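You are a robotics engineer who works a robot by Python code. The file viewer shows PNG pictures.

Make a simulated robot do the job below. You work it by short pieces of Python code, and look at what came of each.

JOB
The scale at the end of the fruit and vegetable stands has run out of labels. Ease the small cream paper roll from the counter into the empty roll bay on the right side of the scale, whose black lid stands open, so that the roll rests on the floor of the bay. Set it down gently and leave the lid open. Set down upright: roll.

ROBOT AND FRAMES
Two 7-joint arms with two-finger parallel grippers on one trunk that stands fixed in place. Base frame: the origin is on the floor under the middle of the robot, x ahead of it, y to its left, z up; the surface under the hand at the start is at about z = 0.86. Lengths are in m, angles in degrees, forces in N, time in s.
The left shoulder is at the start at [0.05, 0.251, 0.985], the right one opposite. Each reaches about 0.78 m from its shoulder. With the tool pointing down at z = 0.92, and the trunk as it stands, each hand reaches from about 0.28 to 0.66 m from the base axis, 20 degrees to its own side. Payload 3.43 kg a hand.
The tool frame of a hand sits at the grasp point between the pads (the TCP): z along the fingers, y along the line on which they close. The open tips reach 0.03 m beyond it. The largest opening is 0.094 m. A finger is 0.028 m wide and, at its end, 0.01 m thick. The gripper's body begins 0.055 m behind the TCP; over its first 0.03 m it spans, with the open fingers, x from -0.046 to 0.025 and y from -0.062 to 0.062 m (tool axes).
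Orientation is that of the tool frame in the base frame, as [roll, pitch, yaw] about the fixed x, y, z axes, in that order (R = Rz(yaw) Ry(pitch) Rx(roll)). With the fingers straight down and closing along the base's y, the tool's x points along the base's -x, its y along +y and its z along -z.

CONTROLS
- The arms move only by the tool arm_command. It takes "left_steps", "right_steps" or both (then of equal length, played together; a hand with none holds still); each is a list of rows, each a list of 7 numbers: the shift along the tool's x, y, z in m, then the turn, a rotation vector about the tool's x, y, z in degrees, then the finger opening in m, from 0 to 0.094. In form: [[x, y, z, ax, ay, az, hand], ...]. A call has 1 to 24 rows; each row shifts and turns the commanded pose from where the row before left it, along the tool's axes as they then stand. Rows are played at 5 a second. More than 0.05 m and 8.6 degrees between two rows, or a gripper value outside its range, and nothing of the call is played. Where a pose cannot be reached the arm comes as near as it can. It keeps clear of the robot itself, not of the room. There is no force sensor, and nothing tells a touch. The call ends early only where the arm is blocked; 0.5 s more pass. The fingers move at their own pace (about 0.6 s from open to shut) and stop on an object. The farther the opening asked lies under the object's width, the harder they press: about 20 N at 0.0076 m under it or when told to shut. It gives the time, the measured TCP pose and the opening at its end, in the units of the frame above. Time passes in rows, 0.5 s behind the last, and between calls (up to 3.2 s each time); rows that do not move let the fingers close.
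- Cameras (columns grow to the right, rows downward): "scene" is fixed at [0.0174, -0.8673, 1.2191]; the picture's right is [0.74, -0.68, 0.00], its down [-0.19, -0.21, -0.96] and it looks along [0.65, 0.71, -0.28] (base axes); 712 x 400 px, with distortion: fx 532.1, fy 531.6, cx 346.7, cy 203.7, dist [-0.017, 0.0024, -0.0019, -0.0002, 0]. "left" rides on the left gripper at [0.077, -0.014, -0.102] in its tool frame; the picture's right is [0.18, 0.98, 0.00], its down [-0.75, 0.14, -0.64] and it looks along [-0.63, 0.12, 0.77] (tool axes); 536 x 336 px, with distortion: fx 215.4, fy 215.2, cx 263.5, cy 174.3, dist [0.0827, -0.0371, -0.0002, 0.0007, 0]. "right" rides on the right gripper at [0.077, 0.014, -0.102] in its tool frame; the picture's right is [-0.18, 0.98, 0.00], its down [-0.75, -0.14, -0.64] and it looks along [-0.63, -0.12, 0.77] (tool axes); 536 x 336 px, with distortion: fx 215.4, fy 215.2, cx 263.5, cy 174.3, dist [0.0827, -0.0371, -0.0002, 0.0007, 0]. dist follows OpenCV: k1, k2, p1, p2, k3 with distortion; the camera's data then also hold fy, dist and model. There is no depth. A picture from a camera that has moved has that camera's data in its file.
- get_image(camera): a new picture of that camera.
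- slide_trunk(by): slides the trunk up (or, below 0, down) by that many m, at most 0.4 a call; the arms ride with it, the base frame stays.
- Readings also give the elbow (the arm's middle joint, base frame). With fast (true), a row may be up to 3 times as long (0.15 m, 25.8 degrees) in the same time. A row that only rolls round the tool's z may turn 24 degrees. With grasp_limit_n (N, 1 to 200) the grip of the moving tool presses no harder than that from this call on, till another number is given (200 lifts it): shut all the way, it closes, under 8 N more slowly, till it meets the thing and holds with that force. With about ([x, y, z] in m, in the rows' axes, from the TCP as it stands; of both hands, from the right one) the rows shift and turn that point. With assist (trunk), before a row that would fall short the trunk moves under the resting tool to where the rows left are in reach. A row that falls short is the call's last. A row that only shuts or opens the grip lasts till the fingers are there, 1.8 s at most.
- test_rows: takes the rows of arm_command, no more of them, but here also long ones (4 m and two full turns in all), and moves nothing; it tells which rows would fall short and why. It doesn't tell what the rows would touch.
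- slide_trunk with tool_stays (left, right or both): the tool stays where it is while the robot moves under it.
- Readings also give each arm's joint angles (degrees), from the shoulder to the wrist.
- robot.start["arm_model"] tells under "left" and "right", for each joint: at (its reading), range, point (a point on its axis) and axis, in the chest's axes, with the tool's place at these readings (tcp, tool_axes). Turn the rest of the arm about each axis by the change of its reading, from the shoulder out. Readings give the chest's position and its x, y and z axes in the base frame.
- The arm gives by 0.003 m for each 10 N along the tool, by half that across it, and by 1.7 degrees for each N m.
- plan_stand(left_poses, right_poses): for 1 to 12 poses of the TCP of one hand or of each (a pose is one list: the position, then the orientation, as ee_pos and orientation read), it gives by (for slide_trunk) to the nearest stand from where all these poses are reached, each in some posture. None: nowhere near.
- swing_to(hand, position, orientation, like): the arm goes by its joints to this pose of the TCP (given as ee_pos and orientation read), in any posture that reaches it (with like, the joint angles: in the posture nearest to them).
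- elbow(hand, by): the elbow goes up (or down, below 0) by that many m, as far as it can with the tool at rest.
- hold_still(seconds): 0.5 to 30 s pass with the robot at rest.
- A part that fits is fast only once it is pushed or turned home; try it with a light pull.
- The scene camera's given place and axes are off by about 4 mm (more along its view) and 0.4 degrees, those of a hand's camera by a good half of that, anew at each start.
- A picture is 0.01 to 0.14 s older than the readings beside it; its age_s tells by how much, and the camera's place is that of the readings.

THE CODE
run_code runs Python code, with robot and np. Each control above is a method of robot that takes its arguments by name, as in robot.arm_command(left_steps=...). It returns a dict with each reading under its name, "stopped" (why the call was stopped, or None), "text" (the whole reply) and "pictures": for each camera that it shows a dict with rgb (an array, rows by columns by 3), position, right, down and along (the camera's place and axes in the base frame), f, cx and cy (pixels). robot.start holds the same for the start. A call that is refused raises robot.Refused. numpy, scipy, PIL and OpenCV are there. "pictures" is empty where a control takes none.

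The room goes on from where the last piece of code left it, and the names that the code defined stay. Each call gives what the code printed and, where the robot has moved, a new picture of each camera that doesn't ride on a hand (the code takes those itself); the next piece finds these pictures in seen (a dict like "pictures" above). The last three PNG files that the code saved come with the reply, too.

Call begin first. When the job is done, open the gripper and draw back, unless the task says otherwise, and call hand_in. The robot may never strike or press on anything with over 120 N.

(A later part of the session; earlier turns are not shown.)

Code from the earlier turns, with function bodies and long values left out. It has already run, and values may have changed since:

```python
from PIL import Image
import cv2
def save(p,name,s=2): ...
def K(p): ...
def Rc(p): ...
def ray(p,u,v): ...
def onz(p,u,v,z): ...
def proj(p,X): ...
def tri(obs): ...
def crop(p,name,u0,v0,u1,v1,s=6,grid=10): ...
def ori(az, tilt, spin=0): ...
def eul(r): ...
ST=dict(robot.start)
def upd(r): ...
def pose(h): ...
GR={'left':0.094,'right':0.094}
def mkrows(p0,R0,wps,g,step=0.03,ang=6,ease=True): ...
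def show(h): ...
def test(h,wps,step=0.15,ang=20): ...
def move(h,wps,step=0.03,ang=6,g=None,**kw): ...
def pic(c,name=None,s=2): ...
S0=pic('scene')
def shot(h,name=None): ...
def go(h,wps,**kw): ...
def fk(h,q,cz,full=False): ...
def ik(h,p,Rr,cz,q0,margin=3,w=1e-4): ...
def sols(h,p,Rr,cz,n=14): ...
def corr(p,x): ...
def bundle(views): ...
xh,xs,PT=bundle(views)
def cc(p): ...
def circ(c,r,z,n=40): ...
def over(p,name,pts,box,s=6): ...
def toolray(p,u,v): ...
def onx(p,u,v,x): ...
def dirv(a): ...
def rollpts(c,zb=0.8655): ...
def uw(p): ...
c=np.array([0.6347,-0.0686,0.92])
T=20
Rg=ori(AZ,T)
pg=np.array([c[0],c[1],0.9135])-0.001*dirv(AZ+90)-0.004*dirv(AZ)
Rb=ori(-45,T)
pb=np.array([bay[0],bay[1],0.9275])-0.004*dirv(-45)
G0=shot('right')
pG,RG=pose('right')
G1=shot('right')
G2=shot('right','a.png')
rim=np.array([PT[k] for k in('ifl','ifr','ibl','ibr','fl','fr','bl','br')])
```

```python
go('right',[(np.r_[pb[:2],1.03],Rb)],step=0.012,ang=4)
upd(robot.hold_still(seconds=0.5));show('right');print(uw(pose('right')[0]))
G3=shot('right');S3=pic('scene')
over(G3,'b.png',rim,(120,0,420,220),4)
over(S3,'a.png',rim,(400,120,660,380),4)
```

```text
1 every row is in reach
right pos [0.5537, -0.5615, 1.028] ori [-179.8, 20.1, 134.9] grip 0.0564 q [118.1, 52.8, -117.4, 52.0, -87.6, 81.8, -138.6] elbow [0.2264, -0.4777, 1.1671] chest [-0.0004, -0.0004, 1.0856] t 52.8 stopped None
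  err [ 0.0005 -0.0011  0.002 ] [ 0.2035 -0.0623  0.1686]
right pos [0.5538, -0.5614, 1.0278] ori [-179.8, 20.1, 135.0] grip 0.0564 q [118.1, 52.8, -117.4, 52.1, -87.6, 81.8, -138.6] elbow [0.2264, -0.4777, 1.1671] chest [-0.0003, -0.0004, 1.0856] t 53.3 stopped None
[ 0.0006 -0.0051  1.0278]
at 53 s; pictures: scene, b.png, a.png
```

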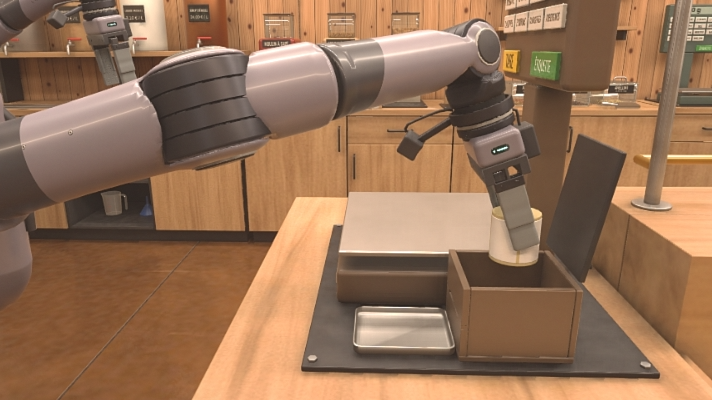

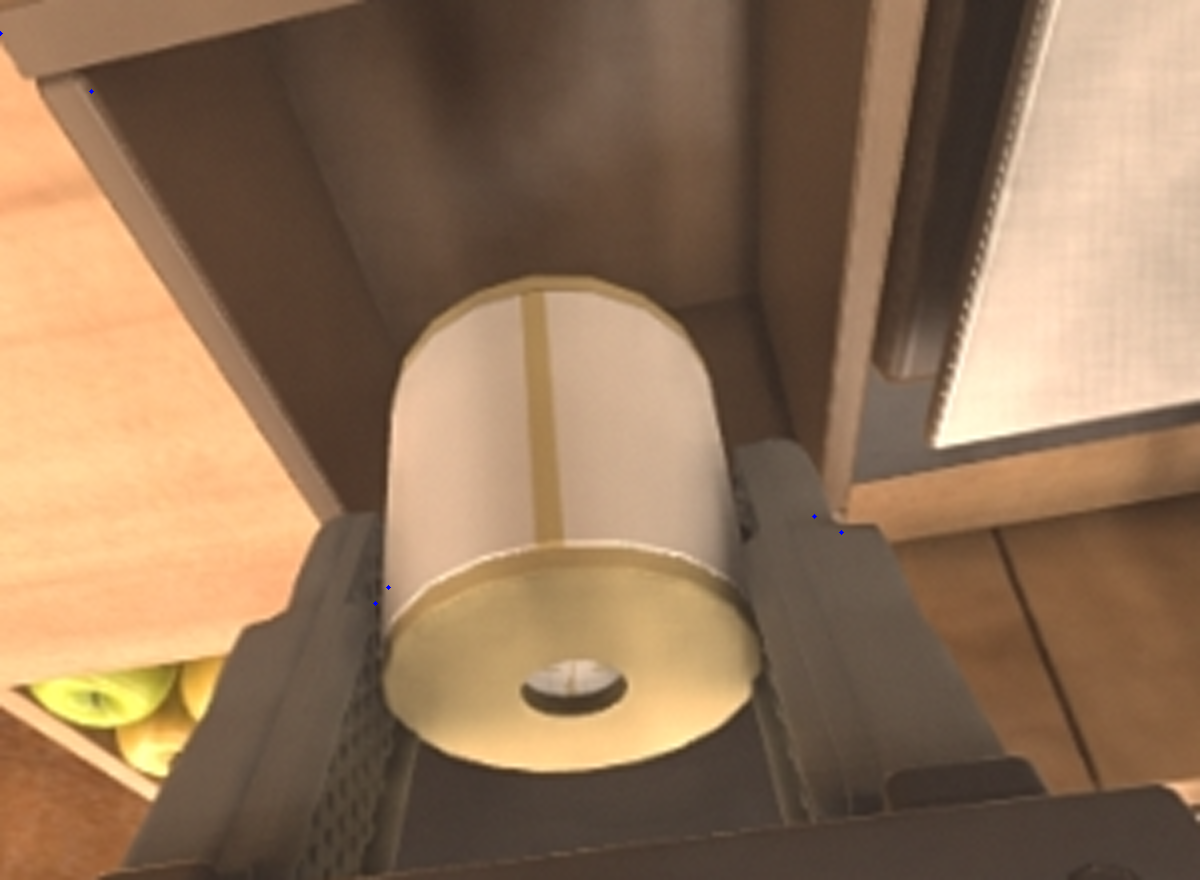

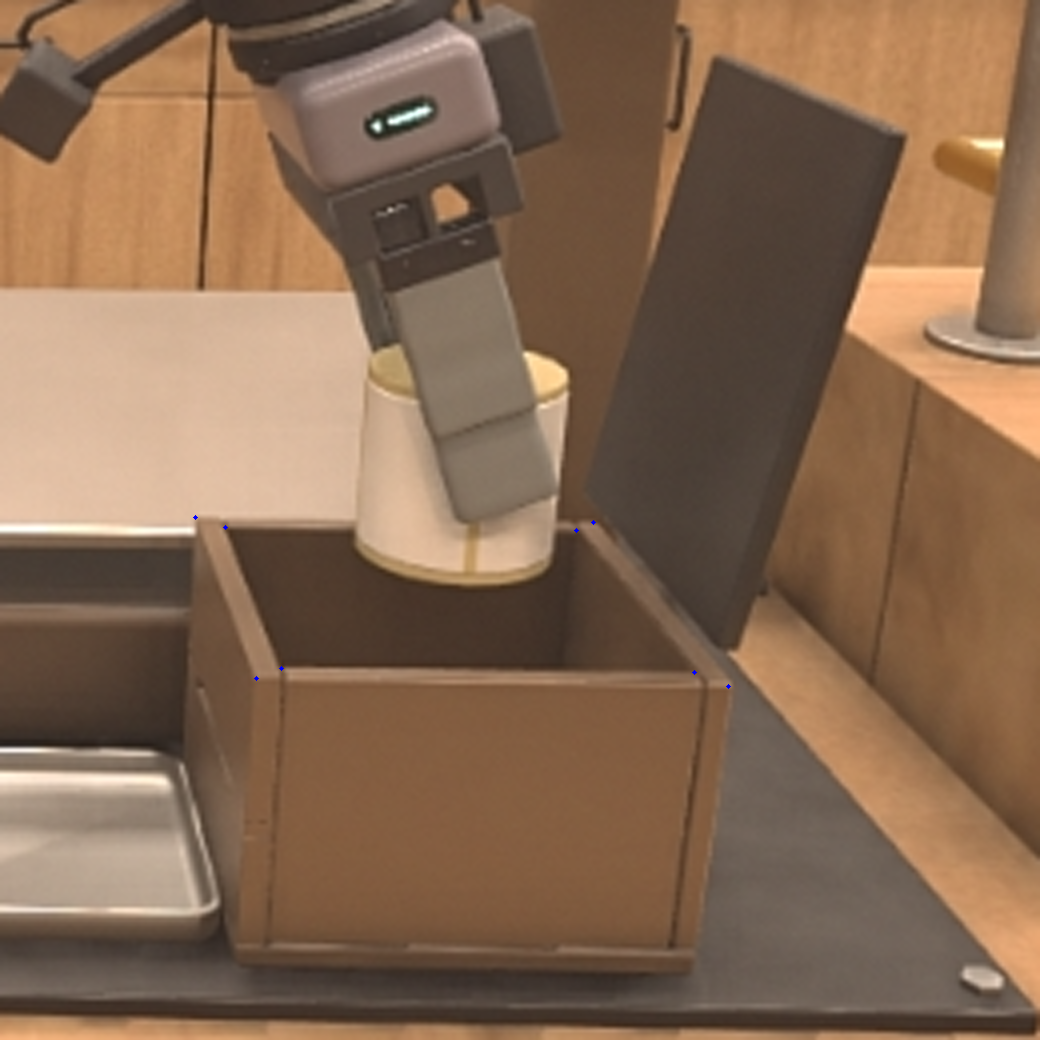

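```python
t0=pose('right')[0]
for uv in [(140.8,17),(205.8,127.5),(337.5,-0.5),(325.3,122)]:
    print(uv,uw(onz(cc(G3),*uv,0.961))-uw(t0))
print('floor corner',[uw(onz(cc(G3),308.5,72,z)) for z in (0.878,0.88,0.882)])
print('fingers',onx(G3,304,111,0.014),onx(G3,214,127.5,0.014),onx(G3,339,130.5,0.014),onx(G3,181,156,0.014))
# roll in the scene: bottom ring
rr=t0+0.0034*dirv(-45)
over(S3,'a.png',rollpts(rr,t0[2]-0.049),(470,190,560,280),10)
```

```text
(140.8, 17) [-0.0513 -0.0532 -0.0668]
(205.8, 127.5) [-0.0522  0.0339 -0.0668]
(337.5, -0.5) [ 0.0534 -0.0405 -0.0668]
(325.3, 122) [ 0.0545  0.0526 -0.0668]
floor corner [array([0.053 , 0.0554, 0.878 ]), array([0.0527, 0.0539, 0.88  ]), array([0.0524, 0.0524, 0.882 ])]
fingers [0.014  0.0301 0.0247] [ 0.014  -0.0273  0.0236] [ 0.014   0.0434 -0.0043] [ 0.014  -0.0409 -0.0045]
at 53 s; pictures: a.png
```

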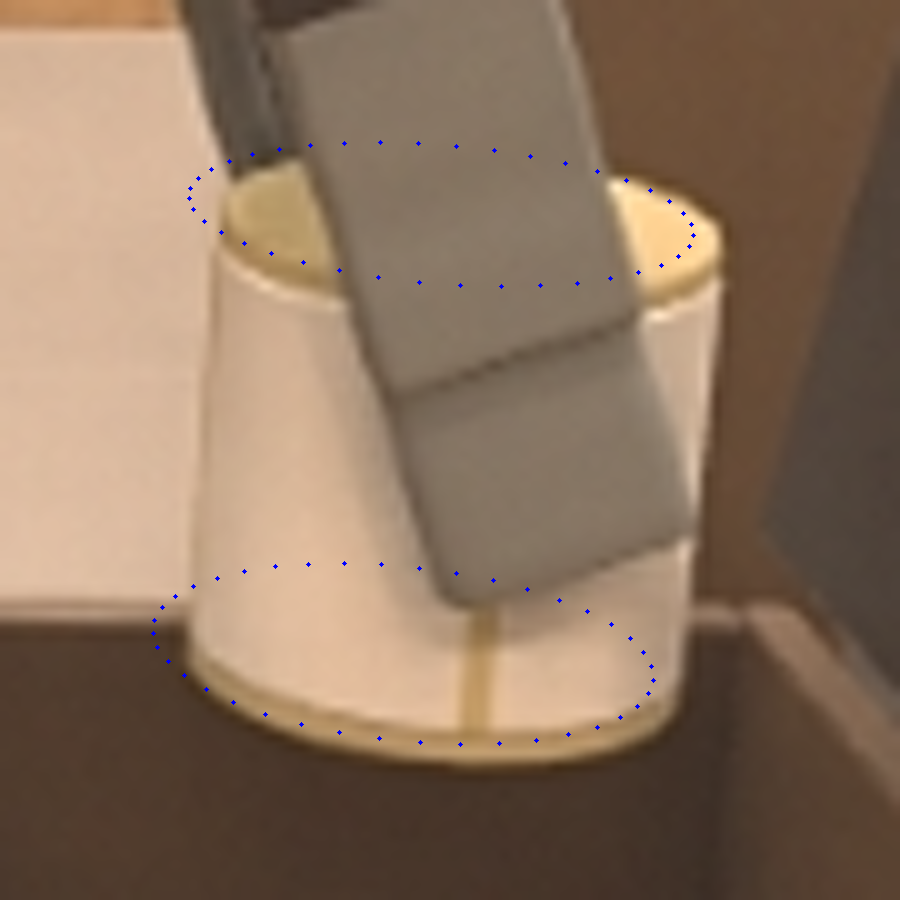

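```python
def rel(d,n,g=None,**kw):
    if g is not None: GR['right']=g
    v=Rb.inv().apply(np.array(d,float))/n
    r=upd(robot.arm_command(right_steps=[[float(v[0]),float(v[1]),float(v[2]),0,0,0,GR['right']]]*n,**kw))
    print('uw',uw(pose('right')[0]),ST['right_orientation'],ST['right_grip_width'],ST['stopped'],ST['right_joint angles'])
rel([0,0,-0.045],8)
G4=shot('right','b.png')
ok=abs(pose('right')[0][2]-(1.0278-0.045))<0.004
if ok: rel([0,0,-0.036],8)
G5=shot('right','c.png');S5=pic('scene');crop(S5,'a.png',380,170,620,380,4,20)
```

```text
uw [-0.0002 -0.0021  0.9839] [-179.8, 19.5, 135.0] 0.0564 None [113.7, 54.9, -117.5, 55.2, -88.2, 77.1, -136.4]
uw [ 0.0007 -0.0021  0.9481] [-179.7, 19.5, 135.0] 0.0564 None [109.9, 56.0, -117.7, 57.1, -88.8, 73.0, -134.5]
at 57 s; pictures: scene, b.png, c.png, a.png
```

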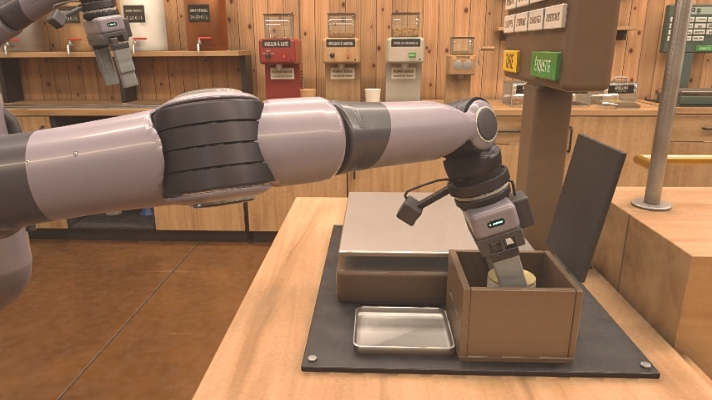

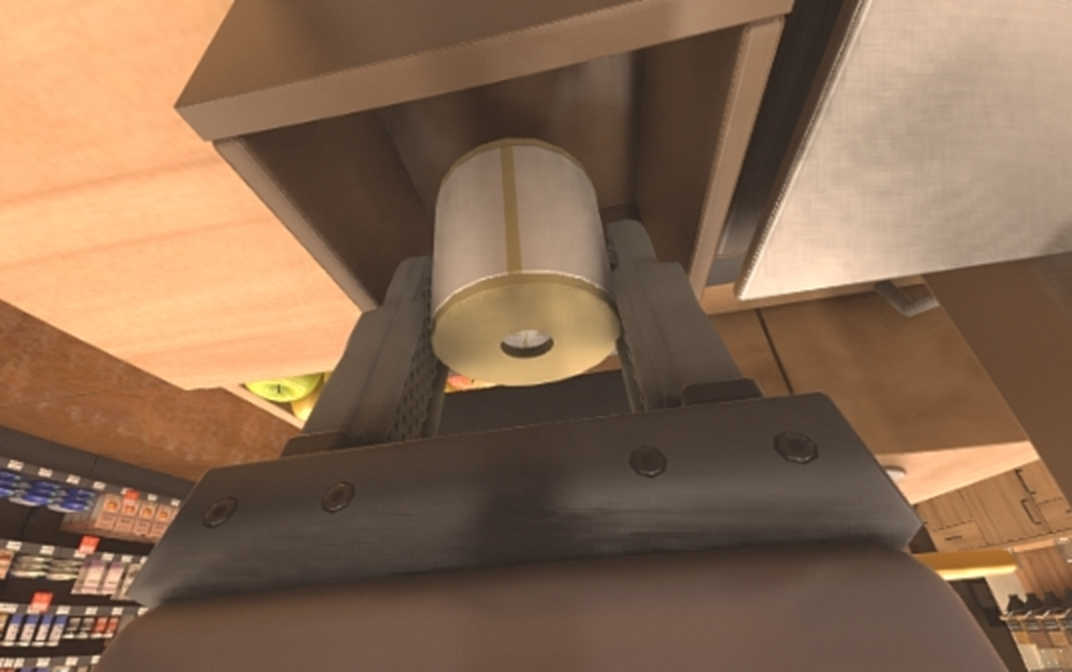

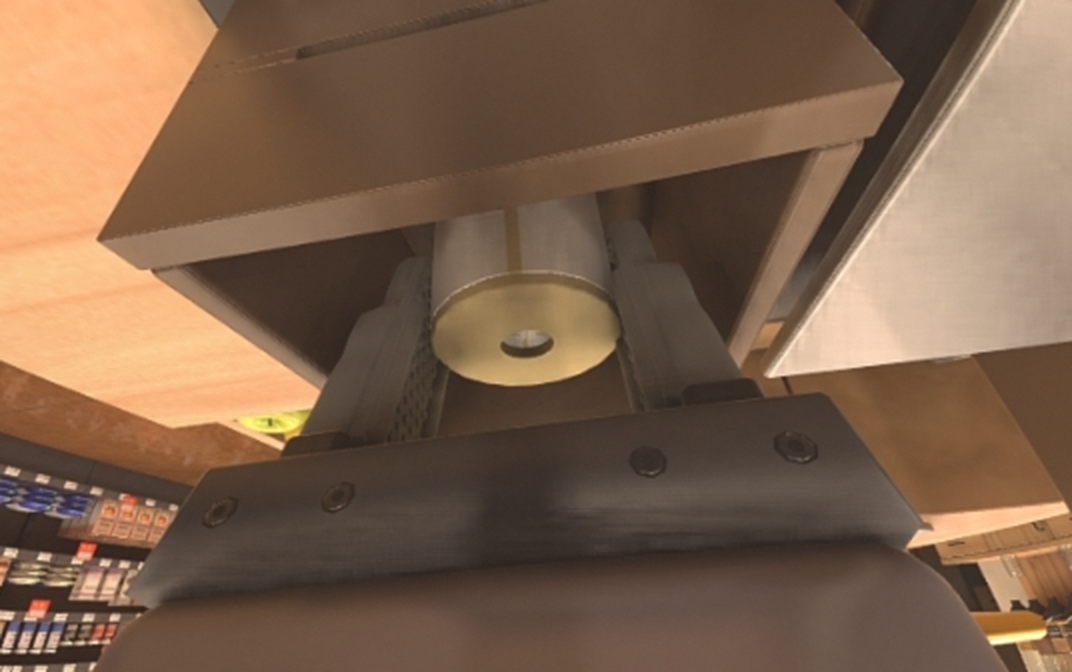

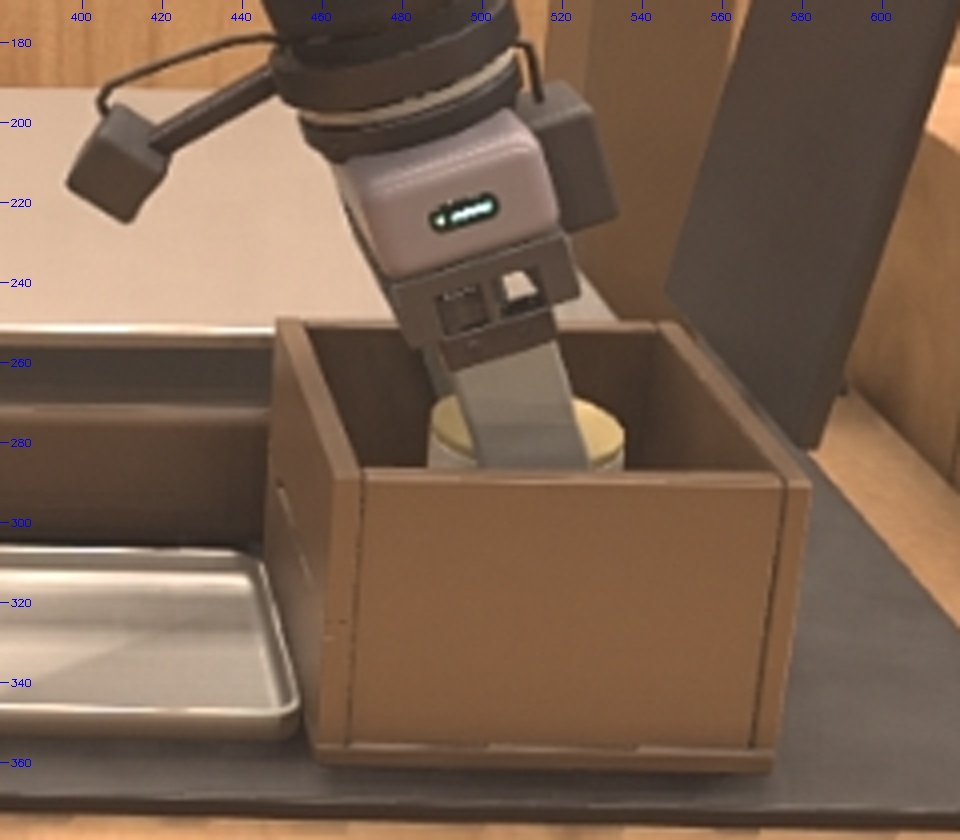

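```python
def gray(p): return cv2.cvtColor(np.asarray(p['rgb']).astype(np.uint8),cv2.COLOR_RGB2GRAY).astype(np.float32)
def track(p0,p1,box,m=14):
    u0,v0,u1,v1=box;a=gray(p0)[v0:v1,u0:u1];b=gray(p1)[v0-m:v1+m,u0-m:u1+m]
    s=8;a=cv2.resize(a,None,fx=s,fy=s,interpolation=cv2.INTER_CUBIC);b=cv2.resize(b,None,fx=s,fy=s,interpolation=cv2.INTER_CUBIC)
    r=cv2.matchTemplate(b,a,cv2.TM_CCOEFF_NORMED);_,mx,_,l=cv2.minMaxLoc(r)
    return np.array([l[0]/s-m,l[1]/s-m,round(mx,2)])
HOLE=(243,158,283,184);LED=(480,210,512,232)
tot=0
def stepdown(d,n):
    global tot,Gk,Sk
    rel([0,0,-d],n);tot+=d
    Gk=shot('right');Sk=pic('scene')
    h=track(G5,Gk,HOLE,6);l=track(S5,Sk,LED,26)
    print('   down %.4f'%tot,'roll in grip',h,'hand in scene',l);return h,l
stepdown(0.005,3);stepdown(0.005,3);stepdown(0.002,2);stepdown(0.002,2)
```

```text
uw [ 0.0008 -0.0036  0.9425] [-179.7, 19.5, 135.0] 0.0564 None [109.3, 56.1, -117.7, 57.2, -88.9, 72.3, -134.3]
   down 0.0050 roll in grip [0. 0. 1.] hand in scene [-0.125  4.375  0.97 ]
uw [ 0.0001 -0.0033  0.9378] [-179.8, 19.5, 135.0] 0.0564 None [108.8, 56.3, -117.8, 57.7, -89.0, 71.8, -133.9]
   down 0.0100 roll in grip [0.   0.   0.98] hand in scene [-1.25  9.    0.97]
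uw [ 0.0001 -0.0045  0.9342] [-179.8, 19.5, 135.0] 0.0564 None [108.5, 56.3, -117.8, 57.6, -89.0, 71.5, -133.9]
   down 0.0120 roll in grip [0.   0.   0.98] hand in scene [-1.125 10.875  0.98 ]
uw [-0.0005 -0.0039  0.934 ] [-179.8, 19.5, 135.0] 0.0564 None [108.3, 56.3, -117.8, 57.6, -89.1, 71.3, -133.8]
   down 0.0140 roll in grip [0.    0.125 0.98 ] hand in scene [-1.125 12.625  0.97 ]
at 61 s; pictures: scene
```

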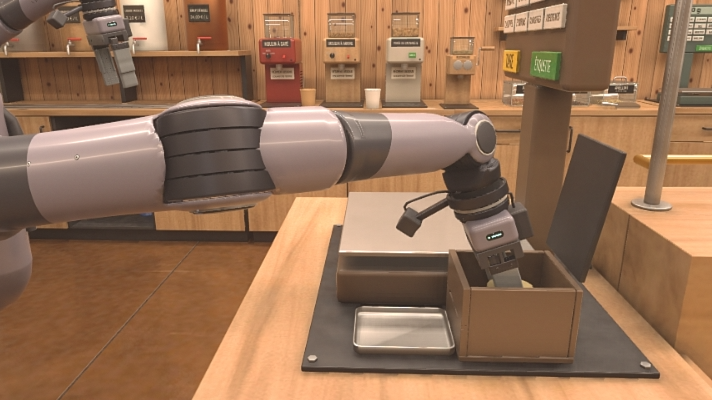

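```python
for i in range(5):
    h,l=stepdown(0.0015,2)
    lag=tot*900-l[1]
    print('   lag px',round(lag,2))
    if abs(h[1])>0.45 or lag>0.8: break
save(Gk,'a.png');crop(Sk,'b.png',380,170,620,380,4,20)
```

```text
uw [ 0.0002 -0.0028  0.9315] [-179.8, 19.5, 135.0] 0.0564 None [108.1, 56.3, -117.8, 57.6, -89.1, 71.1, -133.8]
   down 0.0155 roll in grip [0. 0. 1.] hand in scene [-1.125 13.75   0.97 ]
   lag px 0.2
uw [ 0.0008 -0.0038  0.93  ] [-179.8, 19.5, 135.0] 0.0564 None [108.0, 56.3, -117.8, 57.6, -89.1, 70.9, -133.7]
   down 0.0170 roll in grip [0.    0.125 0.98 ] hand in scene [-1.125 14.625  0.97 ]
   lag px 0.68
uw [ 0.0008 -0.0038  0.93  ] [-179.8, 19.7, 134.9] 0.0564 None [107.9, 56.4, -117.8, 57.7, -89.1, 70.8, -133.6]
   down 0.0185 roll in grip [0.   0.   0.99] hand in scene [-1.375 15.125  0.98 ]
   lag px 1.53
at 62 s; pictures: scene, a.png, b.png
```

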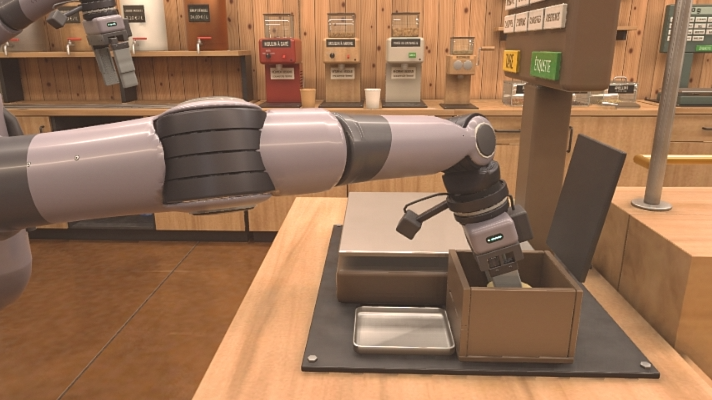

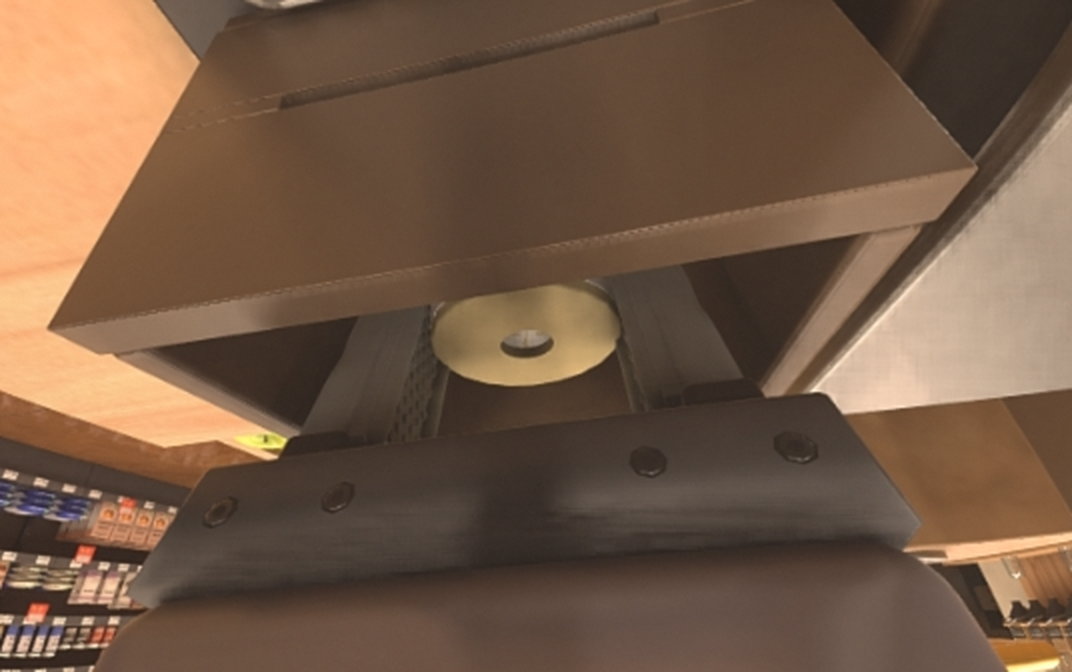

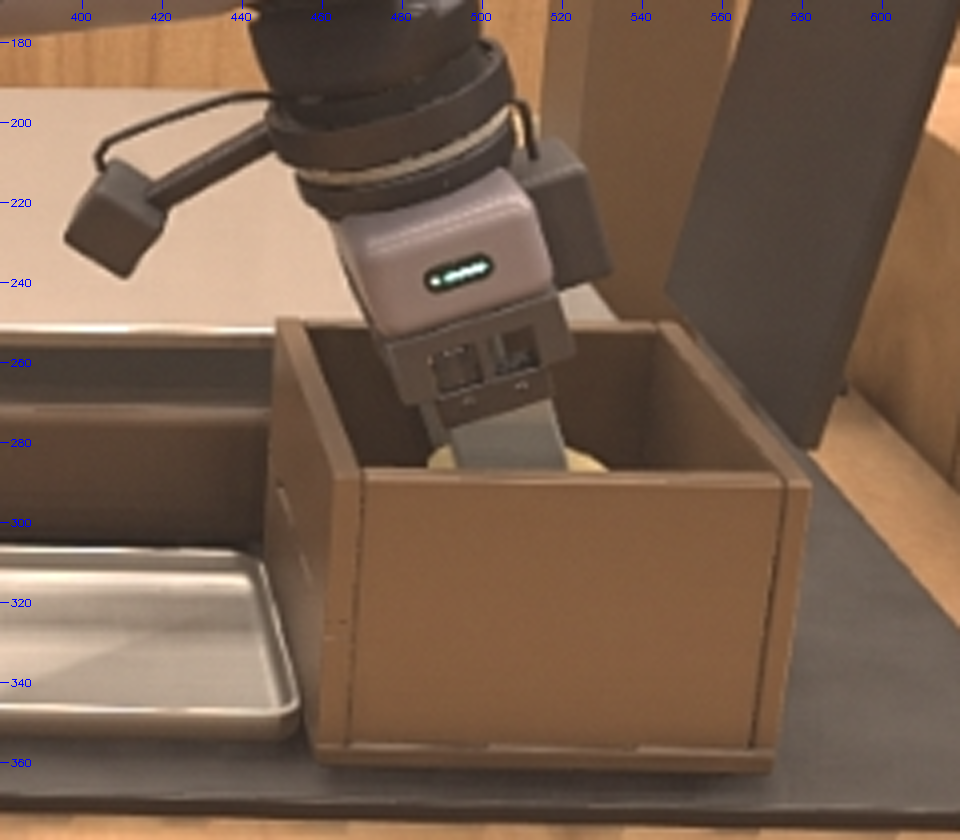

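```python
rel([0,0,0.0005],1)
rel([0,0,0],3,g=0.065)
G6=shot('right','a.png');S6=pic('scene')
print(track(Gk,G6,HOLE,8),track(S5,S6,LED,26))
```

```text
uw [ 0.0008 -0.0038  0.93  ] [-179.8, 19.7, 134.9] 0.0564 None [108.0, 56.4, -117.8, 57.8, -89.2, 70.8, -133.6]
uw [ 0.0011 -0.0031  0.9295] [-179.8, 19.7, 134.9] 0.065 None [107.9, 56.5, -117.8, 57.9, -89.2, 70.7, -133.5]
[0.   1.5  0.98] [-1.625 16.375  0.96 ]
at 64 s; pictures: scene, a.png
```

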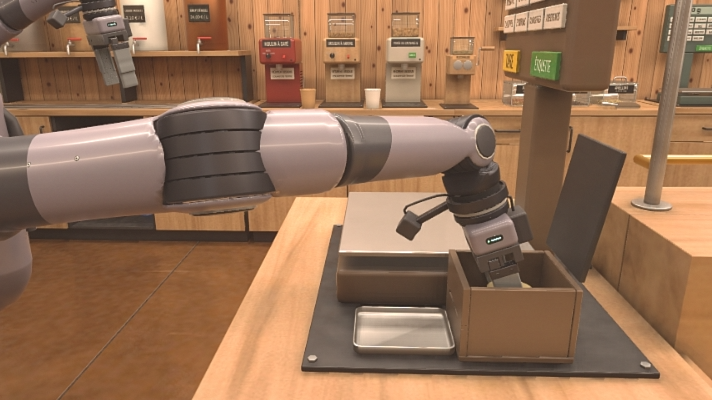

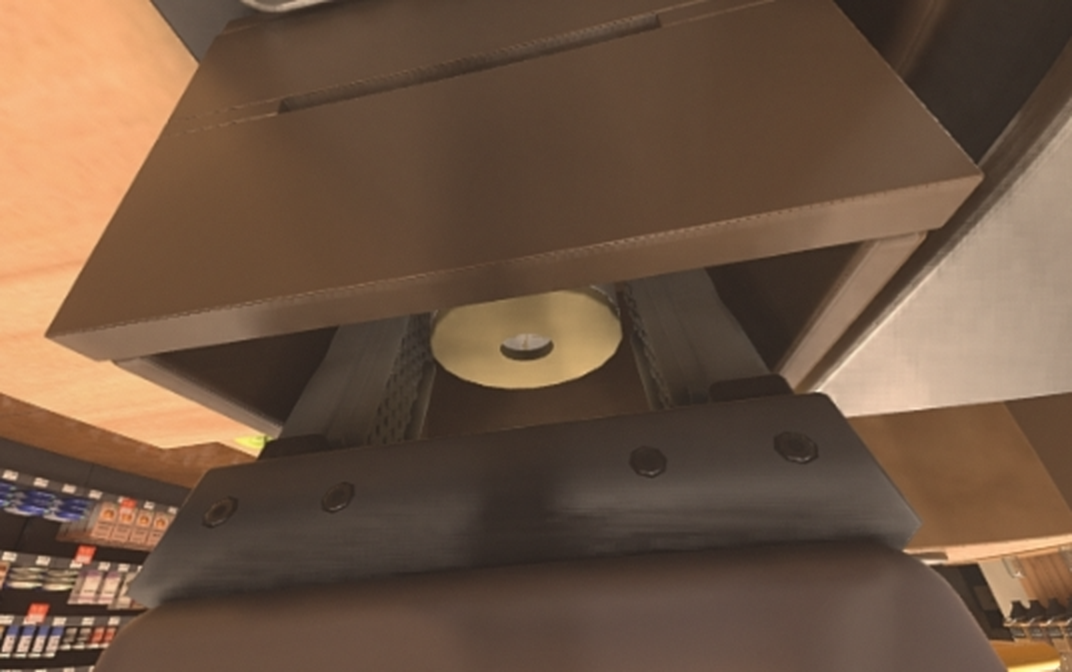

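```python
rel([0,0,0.04],10)
G7=shot('right','b.png')
rel([0,0,0.05],8)
G8=shot('right','a.png')
```

```text
uw [ 0.0013 -0.0027  0.9702] [-179.8, 19.7, 134.9] 0.065 None [111.8, 55.7, -116.4, 56.4, -89.3, 75.9, -135.3]
uw [-0.0003 -0.0038  1.0212] [-179.8, 19.7, 134.9] 0.065 None [117.5, 53.0, -117.7, 52.3, -87.2, 81.1, -138.5]
at 68 s; pictures: scene, b.png, a.png
```

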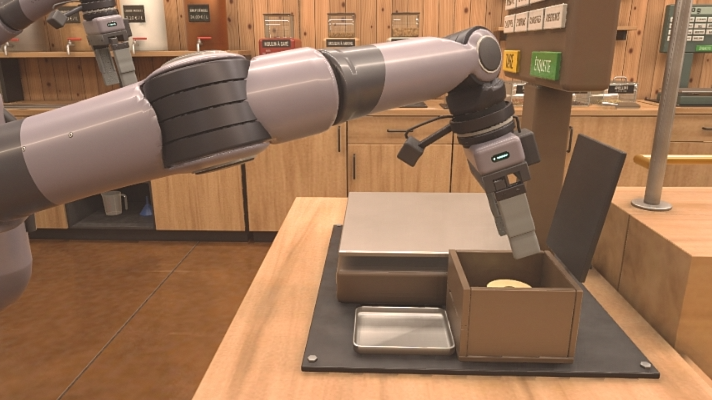

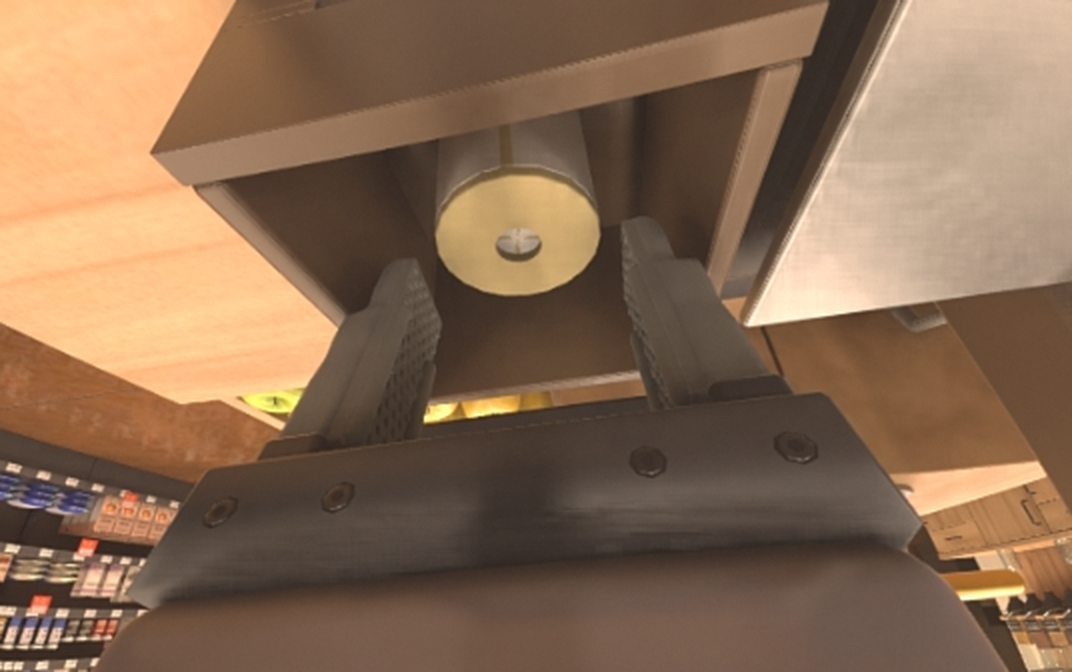

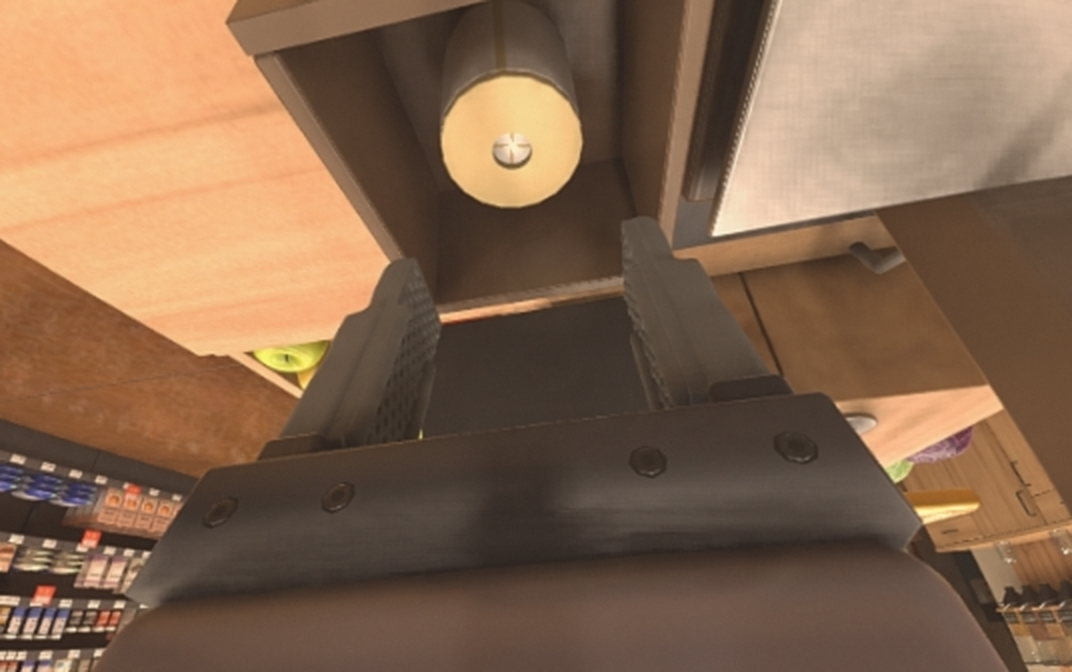

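```python
X,e=tri([(cc(G7),258.8,121.5),(cc(G8),255.8,74.7)]);print('roll top',uw(X),e,'expected z',0.880+0.0545)
go('right',[([0.50,-0.508,1.08],Rb)],step=0.02,g=0.094)
G9=shot('right','a.png')
go('right',[([0.42,-0.42,1.12],ori(-45,20))],step=0.02)
upd(robot.hold_still(seconds=2))
Sf=pic('scene')
a=np.asarray(S0['rgb'])[110:390,280:680];b=np.asarray(Sf['rgb'])[110:390,280:680]
Image.fromarray(np.hstack([a,b]).astype(np.uint8)).resize((1600,560),Image.LANCZOS).save('b.png')
print('lid shift px',track(S0,Sf,(570,128,632,165),6),'tray',track(S0,Sf,(350,303,450,358),6))
```

```text
roll top [-0.0011  0.0028  0.9342] [array([ 0.4, -0. ]), array([-0.3,  0. ])] expected z 0.9345
1 every row is in reach
right pos [0.5025, -0.5068, 1.0789] ori [180.0, 20.1, 134.9] grip 0.0941 q [130.6, 60.6, -116.4, 75.4, -90.9, 92.9, -125.1] elbow [0.1786, -0.5003, 1.1814] chest [-0.0005, -0.0002, 1.0827] t 69.6 stopped None
  err [-0.0025 -0.0012  0.0011] [0.0708 0.0706 0.1   ]
1 every row is in reach
right pos [0.4165, -0.4205, 1.1202] ori [180.0, 20.0, 134.8] grip 0.0941 q [141.5, 65.4, -112.7, 100.4, -85.7, 106.0, -106.0] elbow [0.1413, -0.5132, 1.1901] chest [-0.0004, 0.0001, 1.0844] t 71.4 stopped None
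  err [ 0.0035  0.0005 -0.0002] [ 0.  -0.   0.2]
lid shift px [0. 0. 1.] tray [0.   0.   0.99]
at 73 s; pictures: scene, a.png, b.png
```

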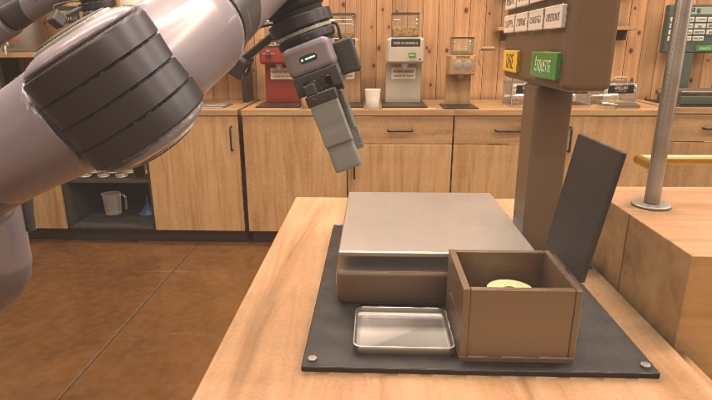

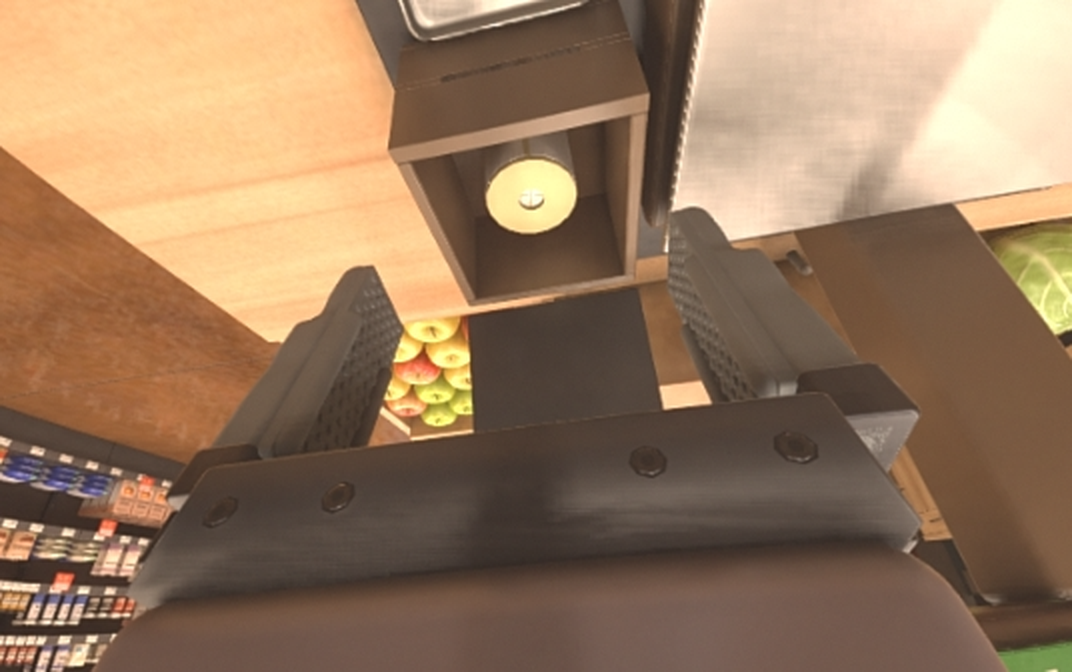

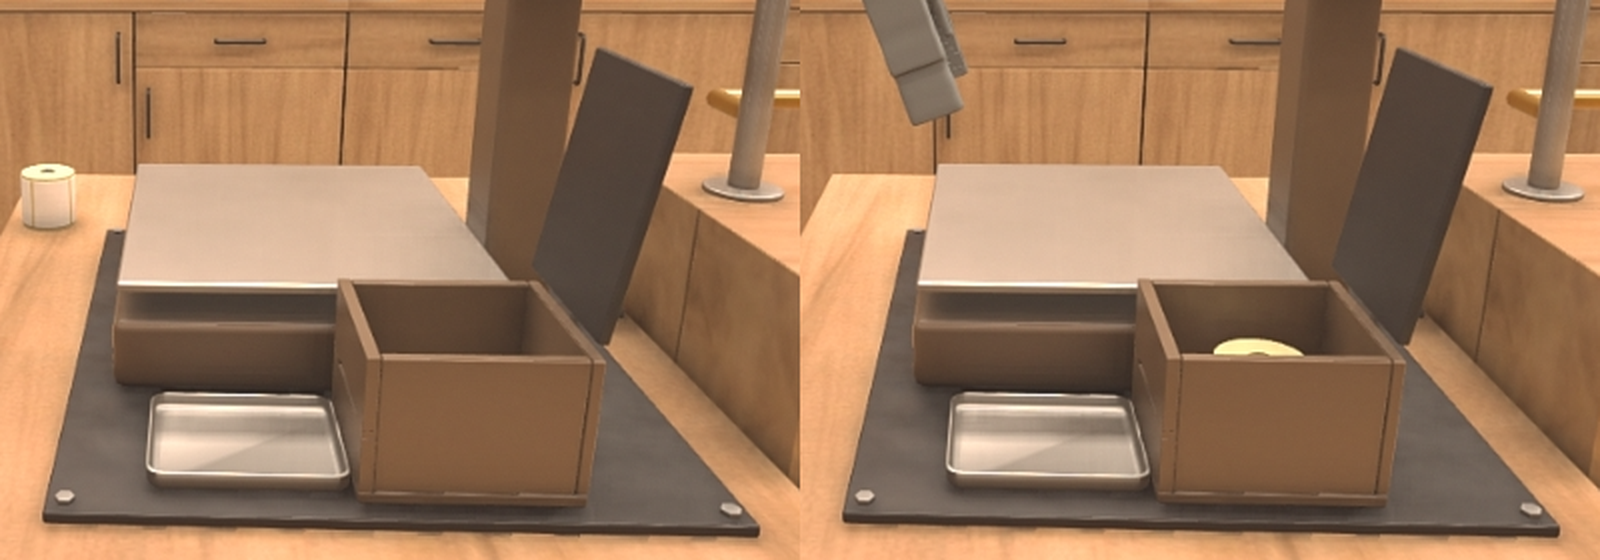

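Request:
hand_in()

```text
Handed in.
```

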